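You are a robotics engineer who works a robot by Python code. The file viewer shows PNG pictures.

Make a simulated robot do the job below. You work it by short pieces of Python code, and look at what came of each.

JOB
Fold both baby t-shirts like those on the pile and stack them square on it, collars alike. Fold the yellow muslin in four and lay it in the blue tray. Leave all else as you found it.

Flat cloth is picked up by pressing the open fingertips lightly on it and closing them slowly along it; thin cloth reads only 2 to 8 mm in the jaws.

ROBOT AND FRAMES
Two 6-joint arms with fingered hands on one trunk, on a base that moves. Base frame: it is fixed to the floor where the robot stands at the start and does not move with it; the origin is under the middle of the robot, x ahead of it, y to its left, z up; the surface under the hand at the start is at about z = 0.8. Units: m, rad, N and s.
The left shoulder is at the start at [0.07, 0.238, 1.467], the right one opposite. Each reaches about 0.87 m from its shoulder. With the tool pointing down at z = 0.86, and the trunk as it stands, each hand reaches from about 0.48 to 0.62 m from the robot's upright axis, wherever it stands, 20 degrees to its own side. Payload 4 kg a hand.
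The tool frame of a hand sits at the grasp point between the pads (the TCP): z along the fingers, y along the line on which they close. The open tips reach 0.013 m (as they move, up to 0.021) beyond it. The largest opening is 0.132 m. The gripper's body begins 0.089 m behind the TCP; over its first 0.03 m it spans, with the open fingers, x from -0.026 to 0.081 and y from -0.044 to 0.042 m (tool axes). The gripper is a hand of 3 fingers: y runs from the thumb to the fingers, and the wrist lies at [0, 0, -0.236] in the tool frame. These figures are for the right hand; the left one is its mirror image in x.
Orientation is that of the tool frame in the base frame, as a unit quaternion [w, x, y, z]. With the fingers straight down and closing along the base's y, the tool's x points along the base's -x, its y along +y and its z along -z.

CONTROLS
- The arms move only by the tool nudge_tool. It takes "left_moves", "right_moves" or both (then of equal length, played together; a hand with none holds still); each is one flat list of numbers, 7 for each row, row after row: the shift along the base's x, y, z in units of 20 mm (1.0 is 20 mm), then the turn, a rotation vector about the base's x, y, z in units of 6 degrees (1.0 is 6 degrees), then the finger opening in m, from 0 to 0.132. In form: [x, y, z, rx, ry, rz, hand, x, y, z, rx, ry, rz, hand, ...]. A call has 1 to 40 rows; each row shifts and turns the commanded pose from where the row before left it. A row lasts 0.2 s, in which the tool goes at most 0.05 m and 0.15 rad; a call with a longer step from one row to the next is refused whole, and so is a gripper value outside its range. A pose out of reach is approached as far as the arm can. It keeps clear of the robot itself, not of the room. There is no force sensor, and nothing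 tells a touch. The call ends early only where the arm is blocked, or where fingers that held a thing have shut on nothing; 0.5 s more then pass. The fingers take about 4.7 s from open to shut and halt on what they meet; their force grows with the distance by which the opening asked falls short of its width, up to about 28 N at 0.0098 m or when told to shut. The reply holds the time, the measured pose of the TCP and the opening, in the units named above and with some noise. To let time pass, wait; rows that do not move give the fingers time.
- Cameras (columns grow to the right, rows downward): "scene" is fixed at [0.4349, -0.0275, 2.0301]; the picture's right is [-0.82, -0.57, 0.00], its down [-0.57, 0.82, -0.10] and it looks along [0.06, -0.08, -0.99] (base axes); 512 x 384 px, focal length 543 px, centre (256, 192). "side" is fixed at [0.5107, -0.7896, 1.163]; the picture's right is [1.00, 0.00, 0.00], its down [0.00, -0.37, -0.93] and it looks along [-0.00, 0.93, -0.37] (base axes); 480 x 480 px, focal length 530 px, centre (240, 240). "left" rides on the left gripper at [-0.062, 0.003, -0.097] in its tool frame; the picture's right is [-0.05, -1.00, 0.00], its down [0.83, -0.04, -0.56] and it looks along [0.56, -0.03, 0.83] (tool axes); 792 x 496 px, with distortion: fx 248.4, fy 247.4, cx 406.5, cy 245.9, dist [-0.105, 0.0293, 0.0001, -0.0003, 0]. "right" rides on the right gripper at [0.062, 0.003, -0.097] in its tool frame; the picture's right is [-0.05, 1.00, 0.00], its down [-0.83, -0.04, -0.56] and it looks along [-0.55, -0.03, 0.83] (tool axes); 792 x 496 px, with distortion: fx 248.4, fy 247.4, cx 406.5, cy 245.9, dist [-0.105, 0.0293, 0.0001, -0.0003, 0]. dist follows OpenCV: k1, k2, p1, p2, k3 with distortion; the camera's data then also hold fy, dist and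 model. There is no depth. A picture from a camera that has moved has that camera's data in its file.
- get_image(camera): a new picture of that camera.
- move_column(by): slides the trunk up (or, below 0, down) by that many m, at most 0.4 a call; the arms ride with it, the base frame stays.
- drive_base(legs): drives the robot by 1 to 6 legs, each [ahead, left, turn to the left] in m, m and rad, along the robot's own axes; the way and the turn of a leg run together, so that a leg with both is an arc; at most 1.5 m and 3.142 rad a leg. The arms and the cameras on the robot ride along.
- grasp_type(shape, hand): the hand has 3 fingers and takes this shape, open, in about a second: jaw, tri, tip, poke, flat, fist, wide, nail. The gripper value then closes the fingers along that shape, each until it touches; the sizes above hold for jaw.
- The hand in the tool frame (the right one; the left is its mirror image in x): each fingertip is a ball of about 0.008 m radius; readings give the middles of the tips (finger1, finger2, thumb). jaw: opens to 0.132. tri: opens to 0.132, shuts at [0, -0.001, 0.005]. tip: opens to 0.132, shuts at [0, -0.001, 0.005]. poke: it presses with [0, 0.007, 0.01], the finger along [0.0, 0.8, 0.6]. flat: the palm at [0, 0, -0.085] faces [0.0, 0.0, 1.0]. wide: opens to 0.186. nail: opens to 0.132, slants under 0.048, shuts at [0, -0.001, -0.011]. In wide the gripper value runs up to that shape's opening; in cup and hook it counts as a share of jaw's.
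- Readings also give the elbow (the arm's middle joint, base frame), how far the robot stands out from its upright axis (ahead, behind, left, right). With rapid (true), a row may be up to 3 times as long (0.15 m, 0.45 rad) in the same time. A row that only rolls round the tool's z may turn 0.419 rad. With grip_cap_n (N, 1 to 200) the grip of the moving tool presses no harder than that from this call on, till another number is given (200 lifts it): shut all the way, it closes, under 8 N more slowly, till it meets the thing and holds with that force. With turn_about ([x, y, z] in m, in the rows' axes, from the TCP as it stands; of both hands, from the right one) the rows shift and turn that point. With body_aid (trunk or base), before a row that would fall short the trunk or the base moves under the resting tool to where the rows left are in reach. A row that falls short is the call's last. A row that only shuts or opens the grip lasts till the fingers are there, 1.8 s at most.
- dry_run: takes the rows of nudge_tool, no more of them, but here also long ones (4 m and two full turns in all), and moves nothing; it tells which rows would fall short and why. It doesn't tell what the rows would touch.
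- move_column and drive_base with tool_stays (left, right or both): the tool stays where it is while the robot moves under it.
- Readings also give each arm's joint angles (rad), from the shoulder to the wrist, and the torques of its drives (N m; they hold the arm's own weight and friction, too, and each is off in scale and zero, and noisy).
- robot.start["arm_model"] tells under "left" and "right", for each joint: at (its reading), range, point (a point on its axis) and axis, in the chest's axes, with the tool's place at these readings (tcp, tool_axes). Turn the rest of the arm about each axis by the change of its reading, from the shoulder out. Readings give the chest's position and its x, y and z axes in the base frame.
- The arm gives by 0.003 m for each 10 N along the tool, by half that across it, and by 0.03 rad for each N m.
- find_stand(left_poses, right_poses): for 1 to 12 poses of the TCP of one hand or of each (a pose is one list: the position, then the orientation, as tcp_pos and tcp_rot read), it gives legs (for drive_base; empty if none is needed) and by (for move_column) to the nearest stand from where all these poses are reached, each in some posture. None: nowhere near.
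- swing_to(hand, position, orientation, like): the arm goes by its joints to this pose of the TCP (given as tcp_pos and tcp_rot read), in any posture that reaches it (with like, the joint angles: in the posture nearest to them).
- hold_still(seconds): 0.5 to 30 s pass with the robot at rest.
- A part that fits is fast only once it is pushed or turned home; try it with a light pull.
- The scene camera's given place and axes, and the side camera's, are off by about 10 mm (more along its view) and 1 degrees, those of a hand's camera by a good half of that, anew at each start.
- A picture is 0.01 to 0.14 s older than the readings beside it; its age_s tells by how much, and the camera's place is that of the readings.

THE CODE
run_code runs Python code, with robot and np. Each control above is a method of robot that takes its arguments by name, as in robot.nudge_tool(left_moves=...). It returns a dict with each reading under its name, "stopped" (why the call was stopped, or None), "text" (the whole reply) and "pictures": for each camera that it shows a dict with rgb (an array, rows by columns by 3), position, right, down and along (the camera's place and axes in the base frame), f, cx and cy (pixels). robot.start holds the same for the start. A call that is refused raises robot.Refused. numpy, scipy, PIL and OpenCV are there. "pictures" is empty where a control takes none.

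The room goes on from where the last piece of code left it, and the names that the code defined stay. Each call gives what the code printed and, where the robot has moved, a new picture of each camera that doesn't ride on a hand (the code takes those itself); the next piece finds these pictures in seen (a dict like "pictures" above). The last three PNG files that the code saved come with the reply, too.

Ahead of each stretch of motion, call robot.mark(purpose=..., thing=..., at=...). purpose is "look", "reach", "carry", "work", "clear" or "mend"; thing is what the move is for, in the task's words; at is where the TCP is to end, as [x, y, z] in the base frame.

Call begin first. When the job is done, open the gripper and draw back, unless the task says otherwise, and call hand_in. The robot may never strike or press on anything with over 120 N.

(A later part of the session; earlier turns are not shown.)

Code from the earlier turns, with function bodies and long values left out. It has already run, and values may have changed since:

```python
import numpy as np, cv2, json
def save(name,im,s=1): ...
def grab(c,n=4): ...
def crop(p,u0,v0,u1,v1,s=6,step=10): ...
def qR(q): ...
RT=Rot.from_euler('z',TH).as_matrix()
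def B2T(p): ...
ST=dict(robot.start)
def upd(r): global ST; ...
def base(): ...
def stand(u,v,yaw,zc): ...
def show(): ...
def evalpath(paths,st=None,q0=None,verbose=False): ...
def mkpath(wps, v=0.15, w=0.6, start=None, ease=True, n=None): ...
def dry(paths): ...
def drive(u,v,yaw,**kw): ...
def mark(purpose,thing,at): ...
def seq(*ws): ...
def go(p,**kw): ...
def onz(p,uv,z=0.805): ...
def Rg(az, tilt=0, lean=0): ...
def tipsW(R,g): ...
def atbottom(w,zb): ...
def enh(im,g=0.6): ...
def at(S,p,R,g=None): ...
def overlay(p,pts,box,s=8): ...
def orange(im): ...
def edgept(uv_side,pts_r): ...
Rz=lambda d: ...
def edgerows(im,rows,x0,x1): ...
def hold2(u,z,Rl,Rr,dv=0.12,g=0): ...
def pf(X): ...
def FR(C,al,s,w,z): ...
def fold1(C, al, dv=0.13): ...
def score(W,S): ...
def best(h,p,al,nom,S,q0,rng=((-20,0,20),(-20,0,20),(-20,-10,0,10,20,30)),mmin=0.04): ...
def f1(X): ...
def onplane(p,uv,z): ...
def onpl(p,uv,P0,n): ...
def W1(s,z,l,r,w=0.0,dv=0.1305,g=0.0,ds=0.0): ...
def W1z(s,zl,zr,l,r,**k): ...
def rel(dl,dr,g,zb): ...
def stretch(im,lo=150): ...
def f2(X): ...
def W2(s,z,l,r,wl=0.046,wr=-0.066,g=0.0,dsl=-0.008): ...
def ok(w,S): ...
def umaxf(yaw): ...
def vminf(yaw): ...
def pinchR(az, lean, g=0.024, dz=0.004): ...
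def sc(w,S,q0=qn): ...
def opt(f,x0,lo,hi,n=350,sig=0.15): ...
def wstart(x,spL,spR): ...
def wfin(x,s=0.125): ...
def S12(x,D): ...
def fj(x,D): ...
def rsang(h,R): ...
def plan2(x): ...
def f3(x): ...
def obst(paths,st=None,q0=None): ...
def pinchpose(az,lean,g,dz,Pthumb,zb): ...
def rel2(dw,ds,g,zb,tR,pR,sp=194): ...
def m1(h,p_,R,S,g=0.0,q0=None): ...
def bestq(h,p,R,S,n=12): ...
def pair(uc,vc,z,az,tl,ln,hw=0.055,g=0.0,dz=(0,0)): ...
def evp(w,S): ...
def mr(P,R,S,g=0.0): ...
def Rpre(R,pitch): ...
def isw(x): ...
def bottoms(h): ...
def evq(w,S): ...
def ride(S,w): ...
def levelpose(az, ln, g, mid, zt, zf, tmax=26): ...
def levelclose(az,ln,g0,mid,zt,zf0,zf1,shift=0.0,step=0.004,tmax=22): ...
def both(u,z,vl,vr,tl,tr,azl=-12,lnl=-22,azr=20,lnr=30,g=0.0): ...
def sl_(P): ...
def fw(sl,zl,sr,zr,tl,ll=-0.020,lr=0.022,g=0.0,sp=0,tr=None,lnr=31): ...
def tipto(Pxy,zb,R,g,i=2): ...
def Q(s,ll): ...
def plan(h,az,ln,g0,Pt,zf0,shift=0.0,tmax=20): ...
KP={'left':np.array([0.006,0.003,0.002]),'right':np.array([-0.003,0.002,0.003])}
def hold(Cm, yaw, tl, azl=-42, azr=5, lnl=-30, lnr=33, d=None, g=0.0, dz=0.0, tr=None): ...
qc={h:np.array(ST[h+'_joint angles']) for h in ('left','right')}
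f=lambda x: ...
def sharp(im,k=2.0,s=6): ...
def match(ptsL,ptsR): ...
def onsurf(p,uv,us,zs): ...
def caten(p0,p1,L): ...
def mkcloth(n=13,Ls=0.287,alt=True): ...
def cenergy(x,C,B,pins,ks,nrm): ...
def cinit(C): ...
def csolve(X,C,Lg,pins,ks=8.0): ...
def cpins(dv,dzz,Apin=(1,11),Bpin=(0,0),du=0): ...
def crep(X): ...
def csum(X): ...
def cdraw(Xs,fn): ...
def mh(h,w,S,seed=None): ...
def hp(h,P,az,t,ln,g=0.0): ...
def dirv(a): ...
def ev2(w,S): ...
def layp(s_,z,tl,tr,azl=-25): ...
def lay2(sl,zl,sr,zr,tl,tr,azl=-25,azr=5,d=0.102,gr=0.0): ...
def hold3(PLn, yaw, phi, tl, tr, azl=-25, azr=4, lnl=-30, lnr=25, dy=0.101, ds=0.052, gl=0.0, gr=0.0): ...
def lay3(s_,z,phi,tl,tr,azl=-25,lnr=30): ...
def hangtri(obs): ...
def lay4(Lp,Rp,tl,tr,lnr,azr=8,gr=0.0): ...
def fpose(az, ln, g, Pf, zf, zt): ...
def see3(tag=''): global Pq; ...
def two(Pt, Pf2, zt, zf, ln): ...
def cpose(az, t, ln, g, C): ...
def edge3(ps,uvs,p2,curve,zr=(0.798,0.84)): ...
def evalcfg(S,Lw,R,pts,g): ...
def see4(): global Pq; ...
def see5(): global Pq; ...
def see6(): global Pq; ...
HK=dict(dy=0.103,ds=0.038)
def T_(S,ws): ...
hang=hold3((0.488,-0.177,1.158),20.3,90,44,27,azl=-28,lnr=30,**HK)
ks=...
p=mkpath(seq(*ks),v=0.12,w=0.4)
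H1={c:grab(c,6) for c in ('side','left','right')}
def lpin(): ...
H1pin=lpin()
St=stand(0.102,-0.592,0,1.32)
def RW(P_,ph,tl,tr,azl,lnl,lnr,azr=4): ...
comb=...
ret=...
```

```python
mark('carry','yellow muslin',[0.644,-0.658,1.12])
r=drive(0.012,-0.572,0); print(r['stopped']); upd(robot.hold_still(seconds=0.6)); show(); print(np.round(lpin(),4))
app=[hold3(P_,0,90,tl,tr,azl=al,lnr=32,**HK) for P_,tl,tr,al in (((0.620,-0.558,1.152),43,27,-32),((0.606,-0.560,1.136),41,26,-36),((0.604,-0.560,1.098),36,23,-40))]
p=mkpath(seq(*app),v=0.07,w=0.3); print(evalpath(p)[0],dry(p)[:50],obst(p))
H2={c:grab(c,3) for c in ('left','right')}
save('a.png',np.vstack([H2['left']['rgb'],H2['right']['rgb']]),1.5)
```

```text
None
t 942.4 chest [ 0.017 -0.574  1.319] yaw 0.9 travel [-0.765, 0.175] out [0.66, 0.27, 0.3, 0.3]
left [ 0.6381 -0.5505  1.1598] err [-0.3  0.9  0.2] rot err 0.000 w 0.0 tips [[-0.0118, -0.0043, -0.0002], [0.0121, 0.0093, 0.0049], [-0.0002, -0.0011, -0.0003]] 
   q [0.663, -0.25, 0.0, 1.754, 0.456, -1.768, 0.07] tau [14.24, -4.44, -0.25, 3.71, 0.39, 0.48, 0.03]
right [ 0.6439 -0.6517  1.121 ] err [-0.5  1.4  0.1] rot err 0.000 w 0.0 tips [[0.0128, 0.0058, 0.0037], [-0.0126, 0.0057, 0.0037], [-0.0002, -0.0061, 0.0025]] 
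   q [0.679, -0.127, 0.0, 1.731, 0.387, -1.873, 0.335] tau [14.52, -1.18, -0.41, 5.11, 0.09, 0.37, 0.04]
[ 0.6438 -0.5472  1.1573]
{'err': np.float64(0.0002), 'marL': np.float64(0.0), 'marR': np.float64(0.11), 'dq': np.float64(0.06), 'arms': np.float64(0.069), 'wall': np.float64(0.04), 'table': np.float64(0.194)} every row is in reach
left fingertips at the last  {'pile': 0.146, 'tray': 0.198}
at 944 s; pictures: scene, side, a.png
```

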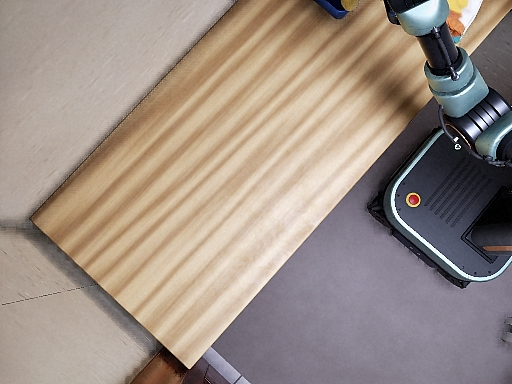

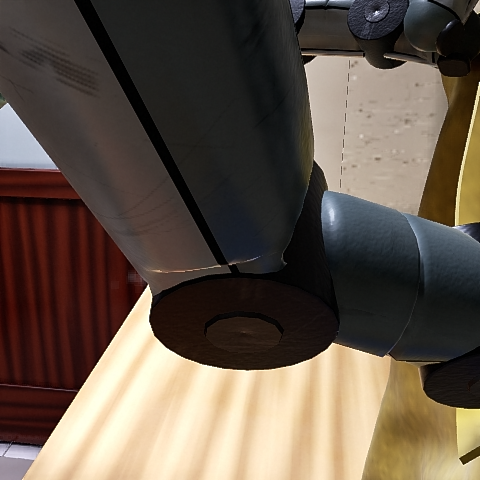

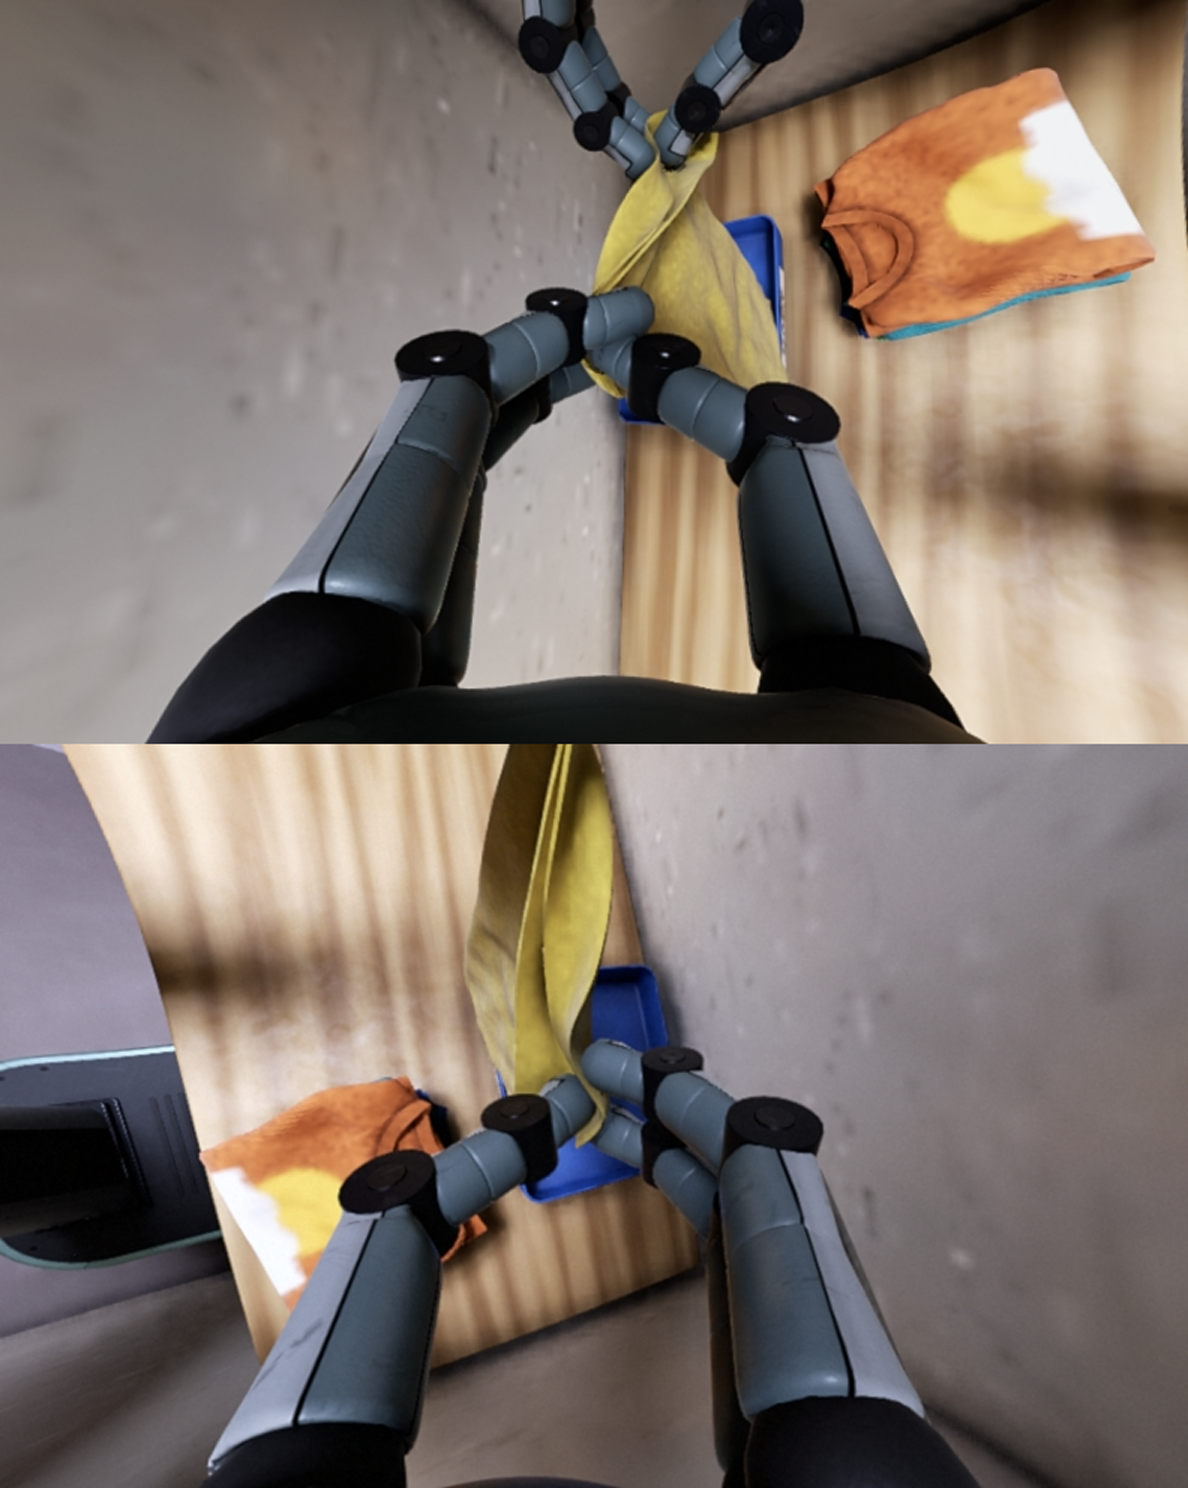

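```python
mark('work','yellow muslin',app[-1]['right'][0])
go(p); upd(robot.hold_still(seconds=0.5))
H2={c:grab(c,3) for c in ('left','right','scene')}
save('a.png',np.vstack([crop(H2['left'],360,80,640,330,4,20),crop(H2['right'],220,60,500,310,4,20)]))
save('b.png',crop(H2['scene'],300,0,420,70,9,10)); print(np.round(lpin(),4),ST['left_fingertips'],ST['right_gripper_width'])
```

```text
rows 8 {'err': np.float64(0.0002), 'marL': np.float64(0.0), 'marR': np.float64(0.11), 'dq': np.float64(0.06), 'arms': np.float64(0.069), 'wall': np.float64(0.04), 'table': np.float64(0.194)}
[ 0.6035 -0.559   1.0977] [[-0.0118, -0.0043, -0.0002], [0.0121, 0.0093, 0.0049], [-0.0002, -0.0011, -0.0003]] 0.0
at 946 s; pictures: scene, side, a.png, b.png
```

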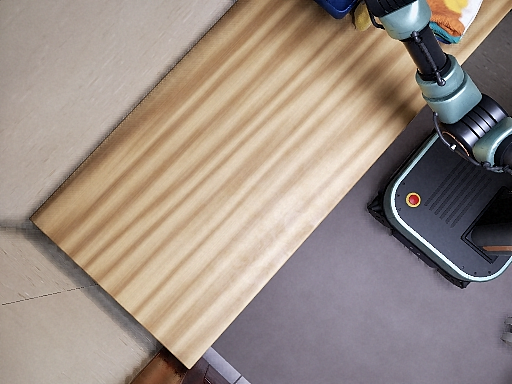

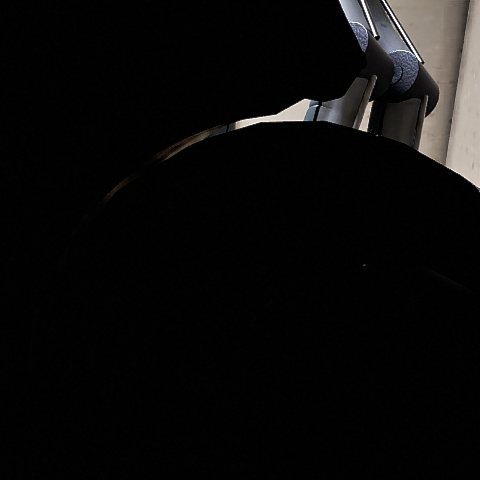

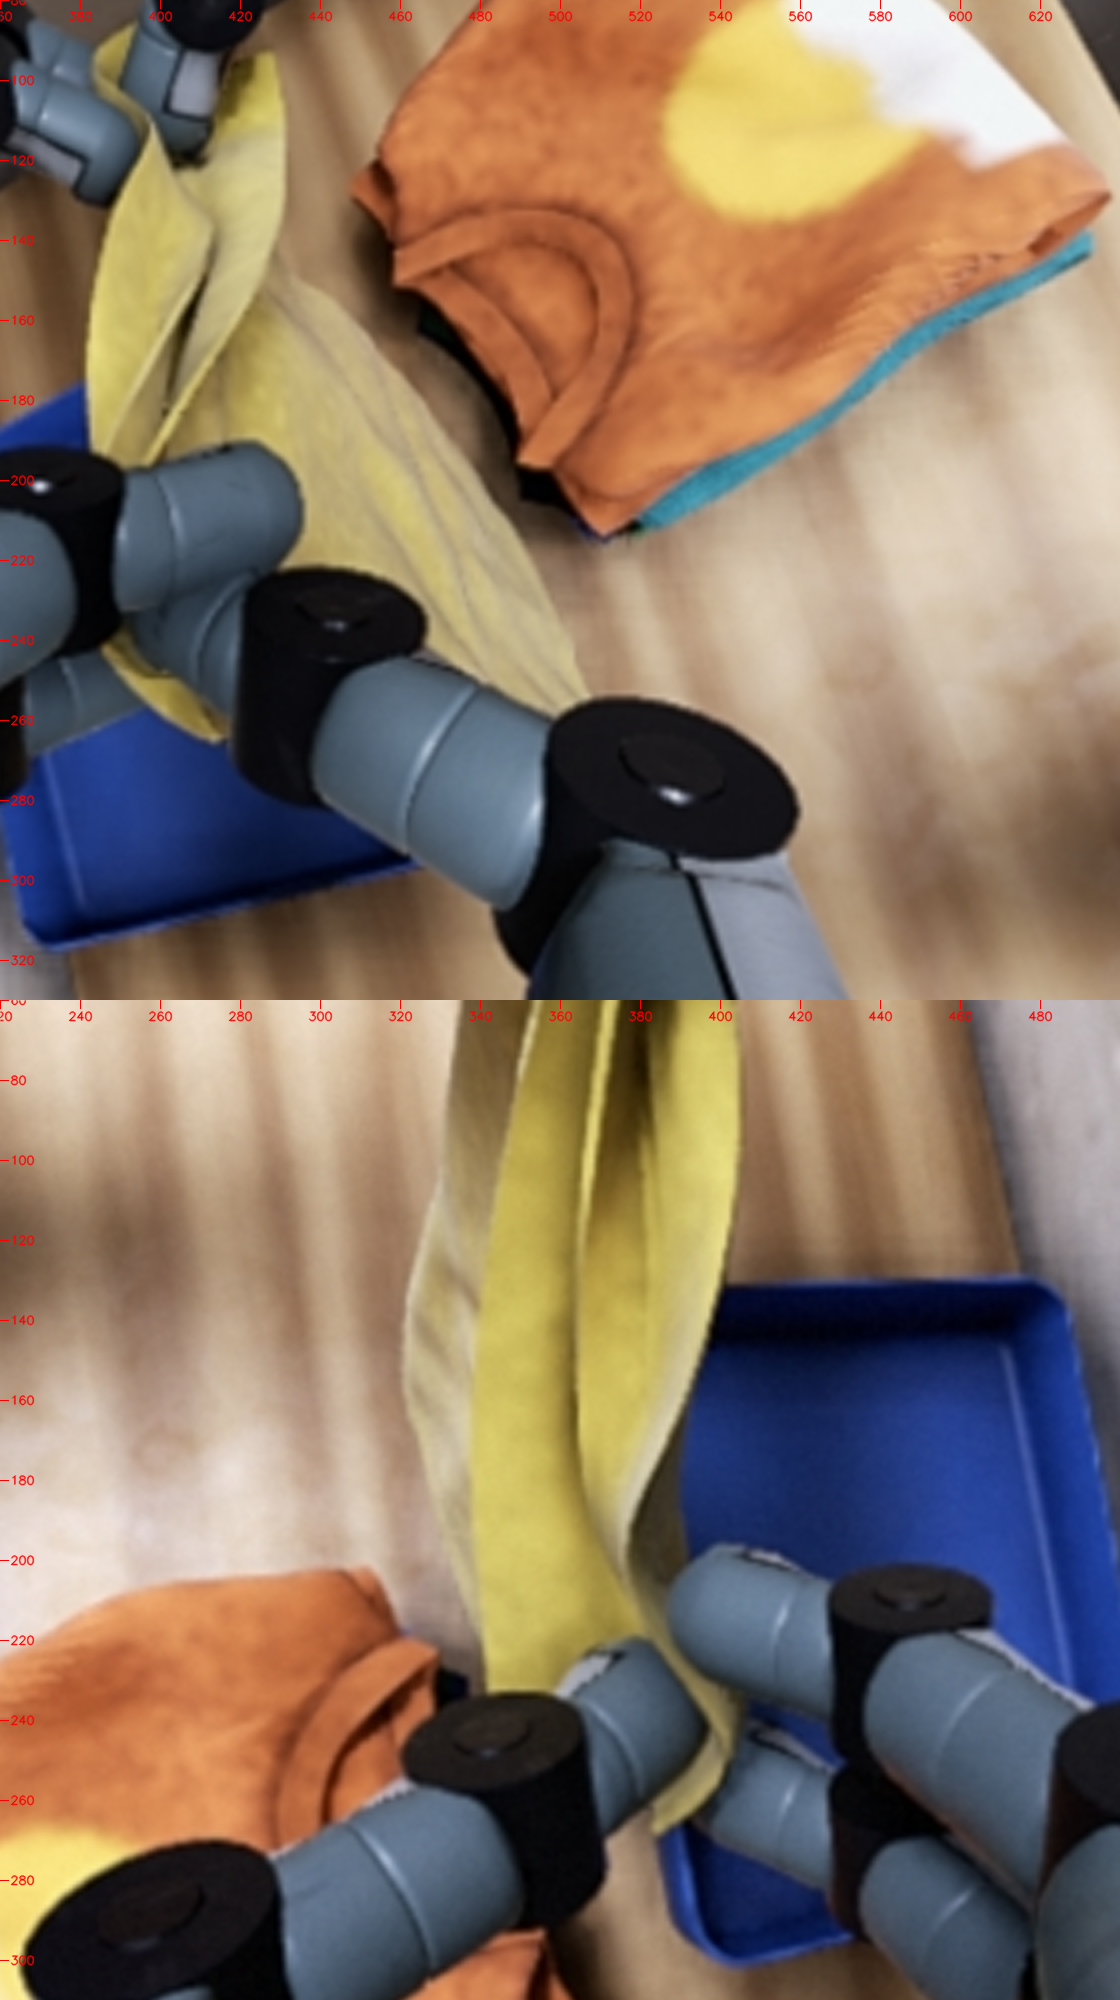

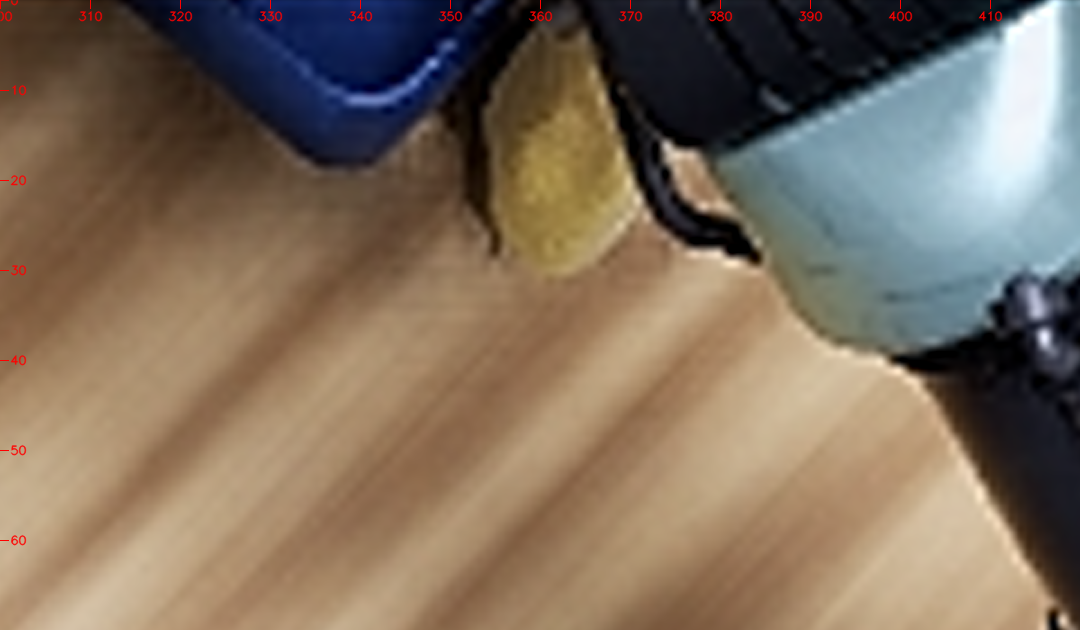

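```python
for uv in [(355,29),(362,30),(354,15)]: print(uv,f(onz(H2['scene'],uv,0.812)),f(onz(H2['scene'],uv,0.84)))
r=drive(0.102,-0.592,0); print(r['stopped']); print(np.round(lpin(),4),np.round(base()[0],3))
H2={c:grab(c,3) for c in ('left','right','scene')}
save('a.png',np.vstack([crop(H2['left'],360,80,640,330,4,20),crop(H2['right'],220,60,500,310,4,20)]))
save('b.png',crop(H2['scene'],300,0,420,70,9,10))
```

```text
(355, 29) (0.608, -0.519) (0.604, -0.506)
(362, 30) (0.594, -0.528) (0.59, -0.515)
(354, 15) (0.632, -0.543) (0.628, -0.53)
None
[ 0.6936 -0.5868  1.0975] [ 0.107 -0.593  1.319]
at 949 s; pictures: scene, side, a.png, b.png
```

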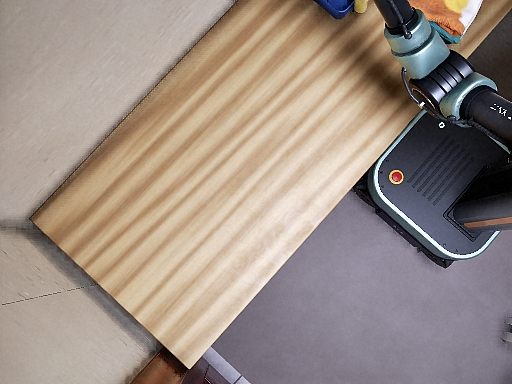

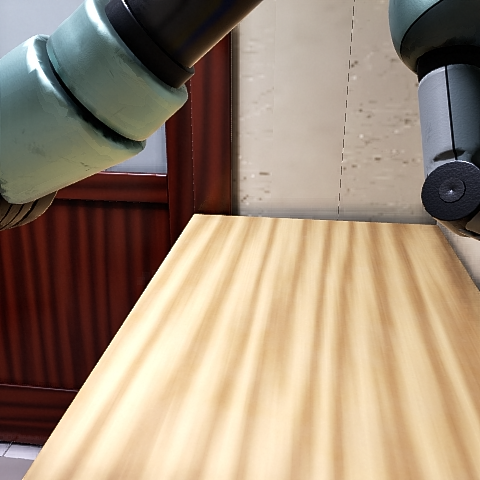

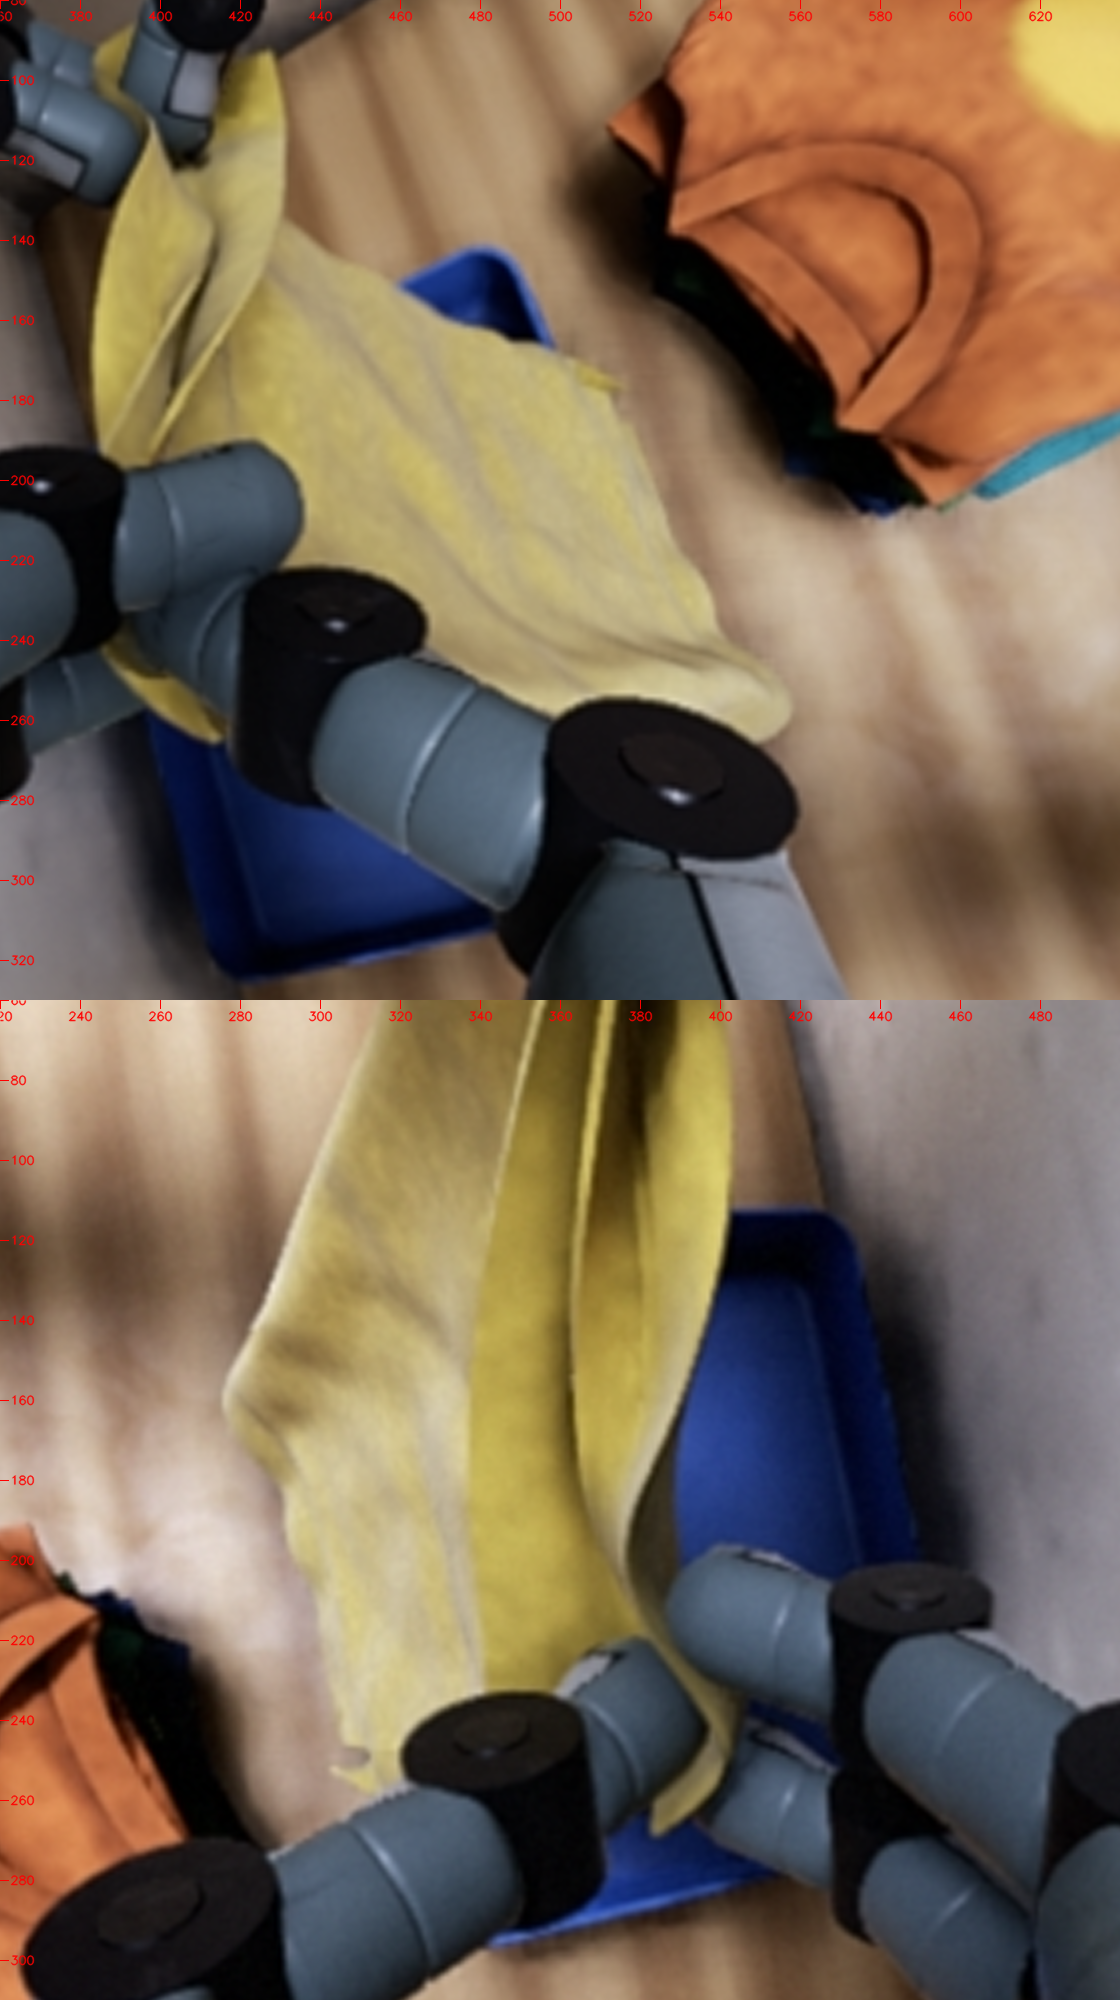

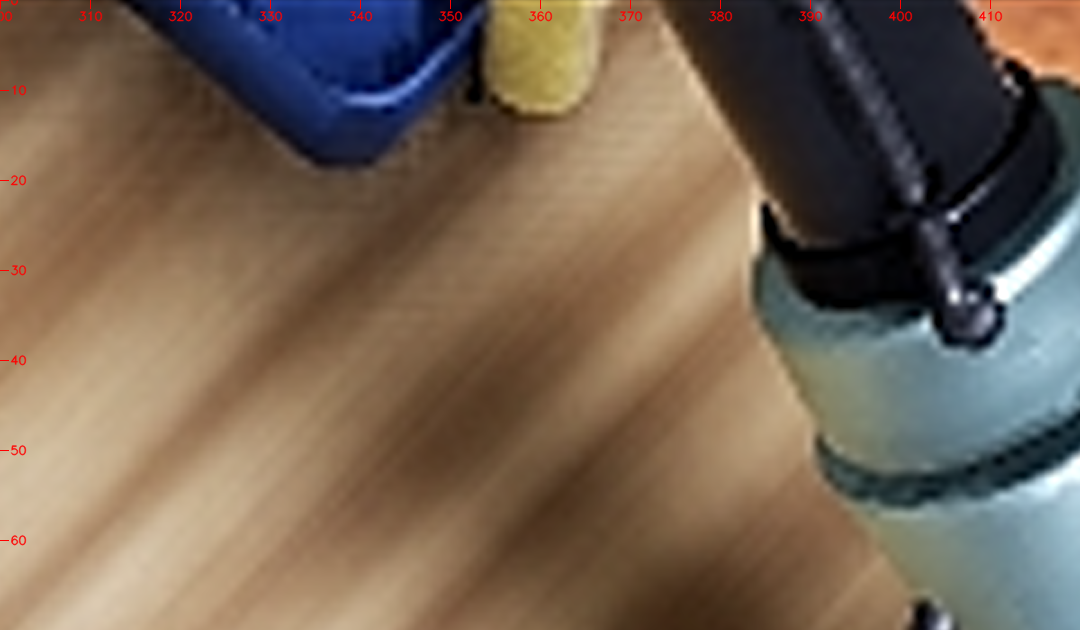

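```python
VV=-0.585
comb=[RW((0.728,VV,1.062),100,32,20,-42,-30,32),RW((0.772,VV,1.013),105,31,21,-42,-30,32),RW((0.803,VV,0.968),108,34,24,-42,-30,32)]
p=mkpath(seq(*comb),v=0.07,w=0.3); print(obst(p))
mark('work','yellow muslin',comb[-1]['right'][0])
go(p); upd(robot.hold_still(seconds=0.6))
def seeT():
    global H2
    H2={c:grab(c,4) for c in ('left','right')}
    save('a.png',crop(H2['left'],300,0,740,400,3,20)); save('b.png',crop(H2['right'],100,0,540,400,3,20)); print(np.round(lpin(),4))
seeT()
```

```text
{'pile': 0.116, 'tray': 0.076}
rows 14 {'err': np.float64(0.0002), 'marL': np.float64(0.05), 'marR': np.float64(0.15), 'dq': np.float64(0.09), 'arms': np.float64(0.068), 'wall': np.float64(0.02), 'table': np.float64(0.168)}
[ 0.8027 -0.5848  0.9678]
at 953 s; pictures: scene, side, a.png, b.png
```

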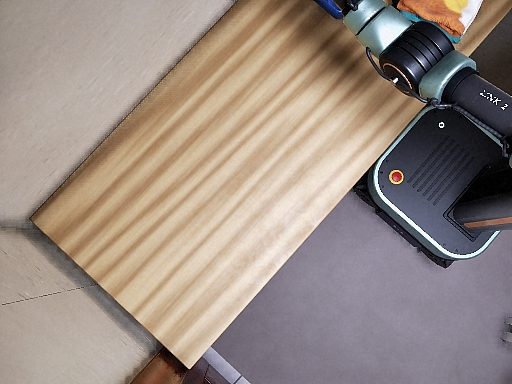

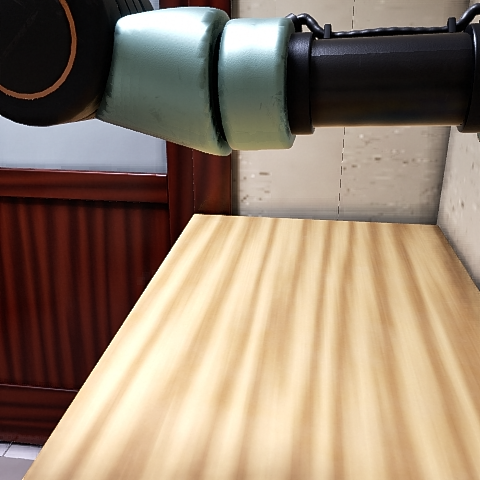

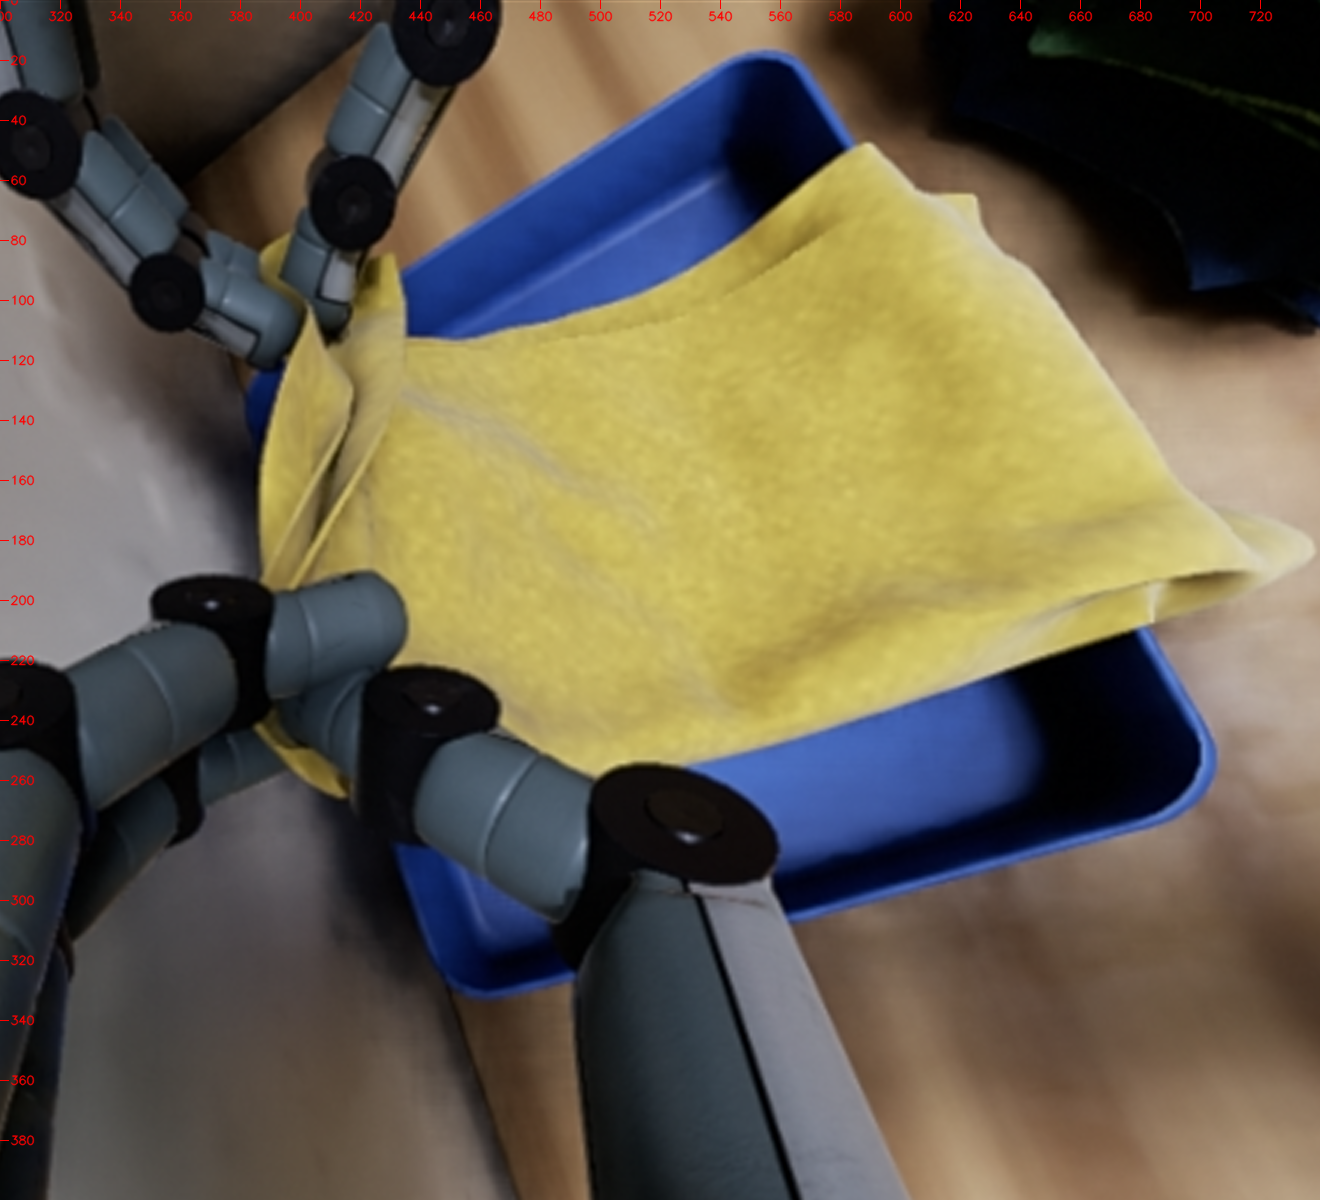

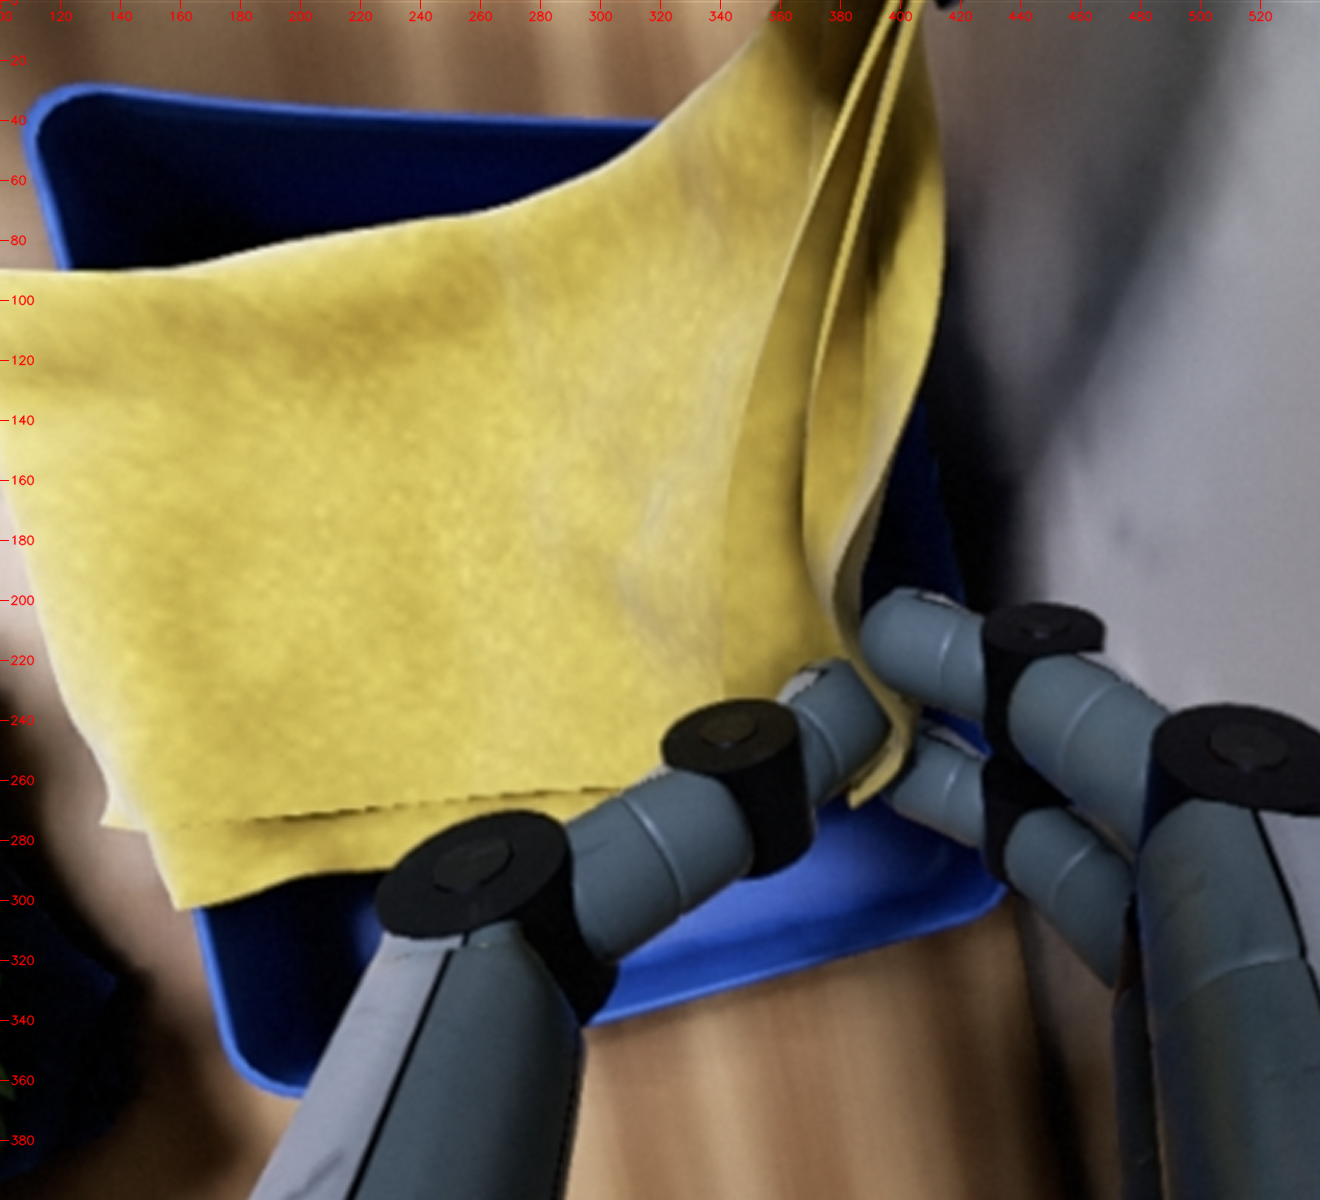

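```python
show()
seeT()
```

```text
t 952.8 chest [ 0.106 -0.593  1.319] yaw -0.0 travel [-0.765, 0.175] out [0.74, 0.27, 0.3, 0.3]
left [ 0.7966 -0.5862  0.9708] err [-0.3  0.2 -0.2] rot err 0.004 w 0.0 tips [[-0.0118, -0.0043, -0.0002], [0.0121, 0.0093, 0.0049], [-0.0002, -0.0011, -0.0003]] 
   q [0.937, -0.12, 0.0, 0.688, 0.668, -1.41, -0.517] tau [17.71, -2.09, -0.04, 5.11, 0.72, 0.15, 0.06]
right [ 0.7885 -0.6892  0.934 ] err [-0.7  0.2  0.2] rot err 0.001 w 0.0 tips [[0.0128, 0.0058, 0.0037], [-0.0126, 0.0057, 0.0037], [-0.0002, -0.0061, 0.0025]] 
   q [0.625, -0.042, 0.0, 1.173, 0.506, -1.372, 0.077] tau [15.5, -0.62, -0.24, 6.56, 0.37, 0.32, 0.12]
[ 0.8027 -0.5848  0.9678]
at 953 s; pictures: a.png, b.png
```

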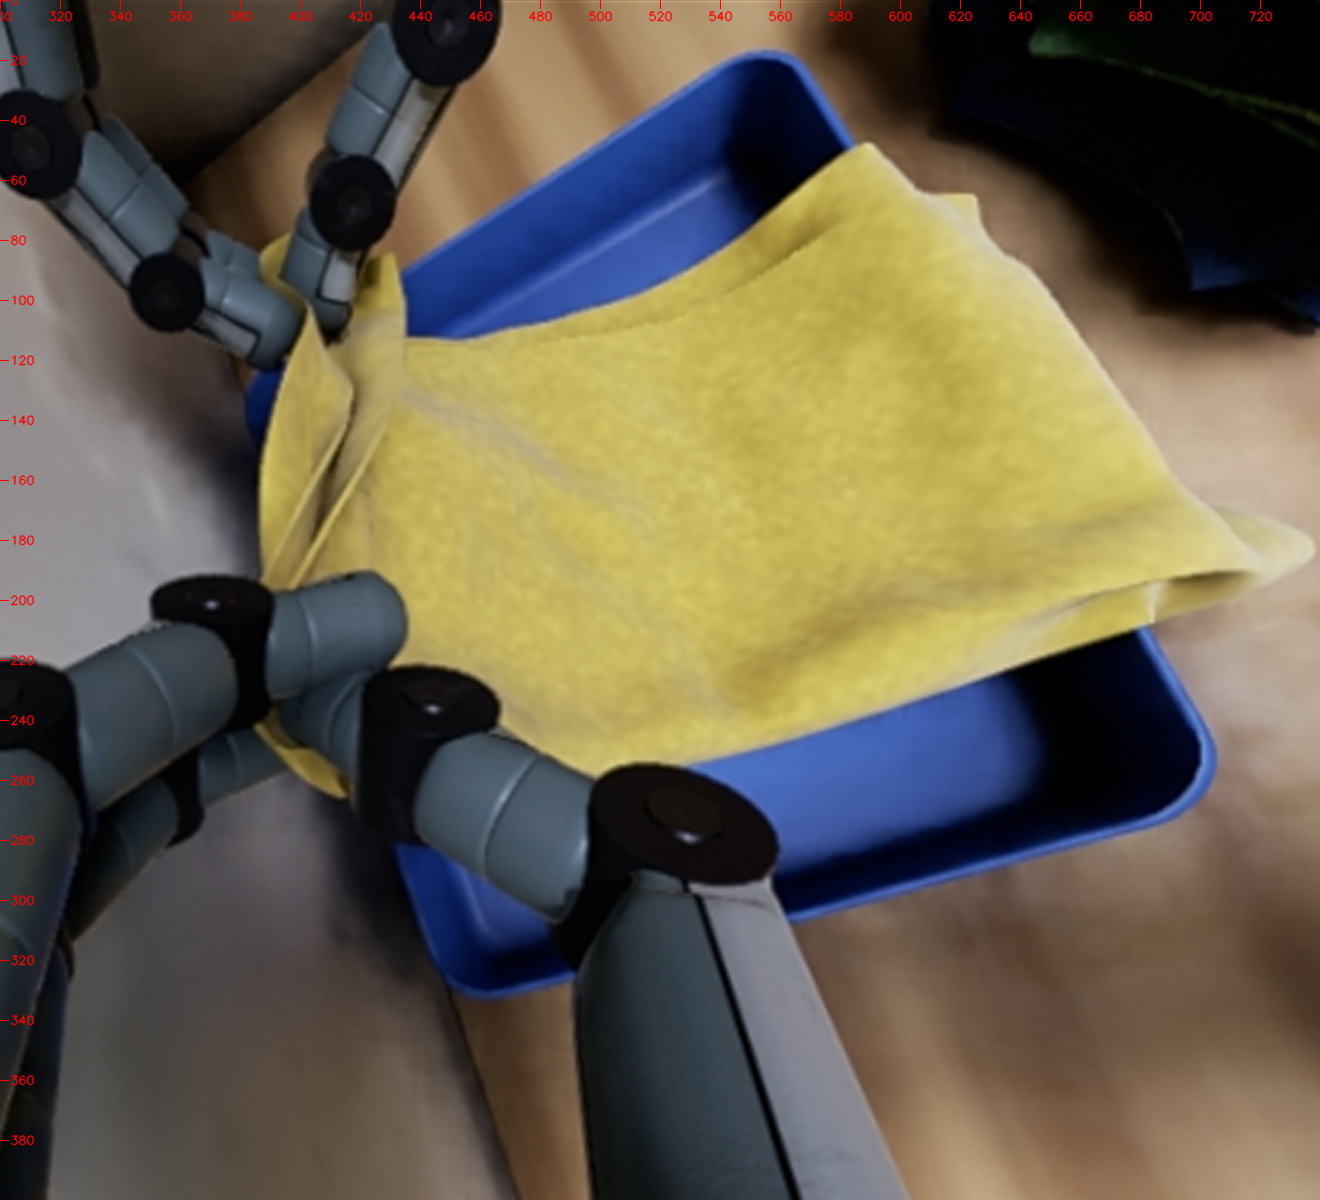

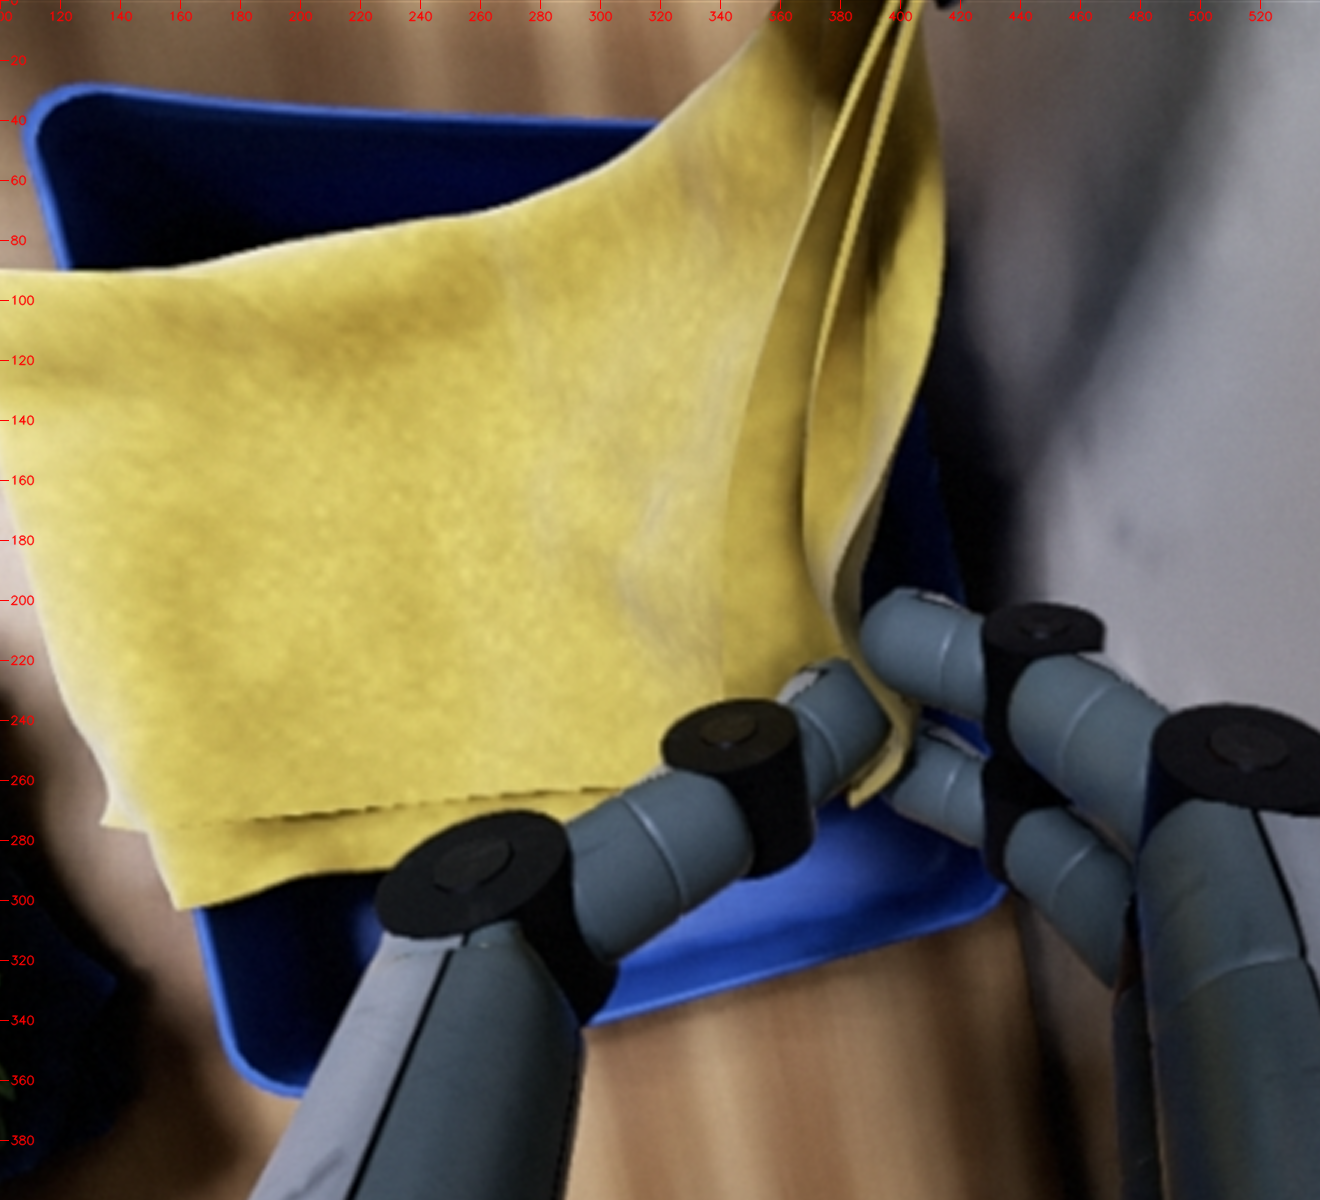

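```python
VV=-0.585
w=RW((0.826,VV,0.977),112,40,32,-42,-30,32)
p=mkpath(seq(w),v=0.05)
print(len(p['left']), obst(p), dry(p)[:100])
mark('work','yellow muslin',w['left'][0])
go(p)
seeT()
```

```text
4 {'pile': 0.113, 'tray': 0.077} every row is in reach
left fingertips at the last pose, as now bent (base frame): [[0.734, -0.683, 0
rows 4 {'err': np.float64(0.0001), 'marL': np.float64(0.2), 'marR': np.float64(0.19), 'dq': np.float64(0.04), 'arms': np.float64(0.068), 'wall': np.float64(0.02), 'table': np.float64(0.168)}
[ 0.8257 -0.585   0.977 ]
at 955 s; pictures: scene, side, a.png, b.png
```

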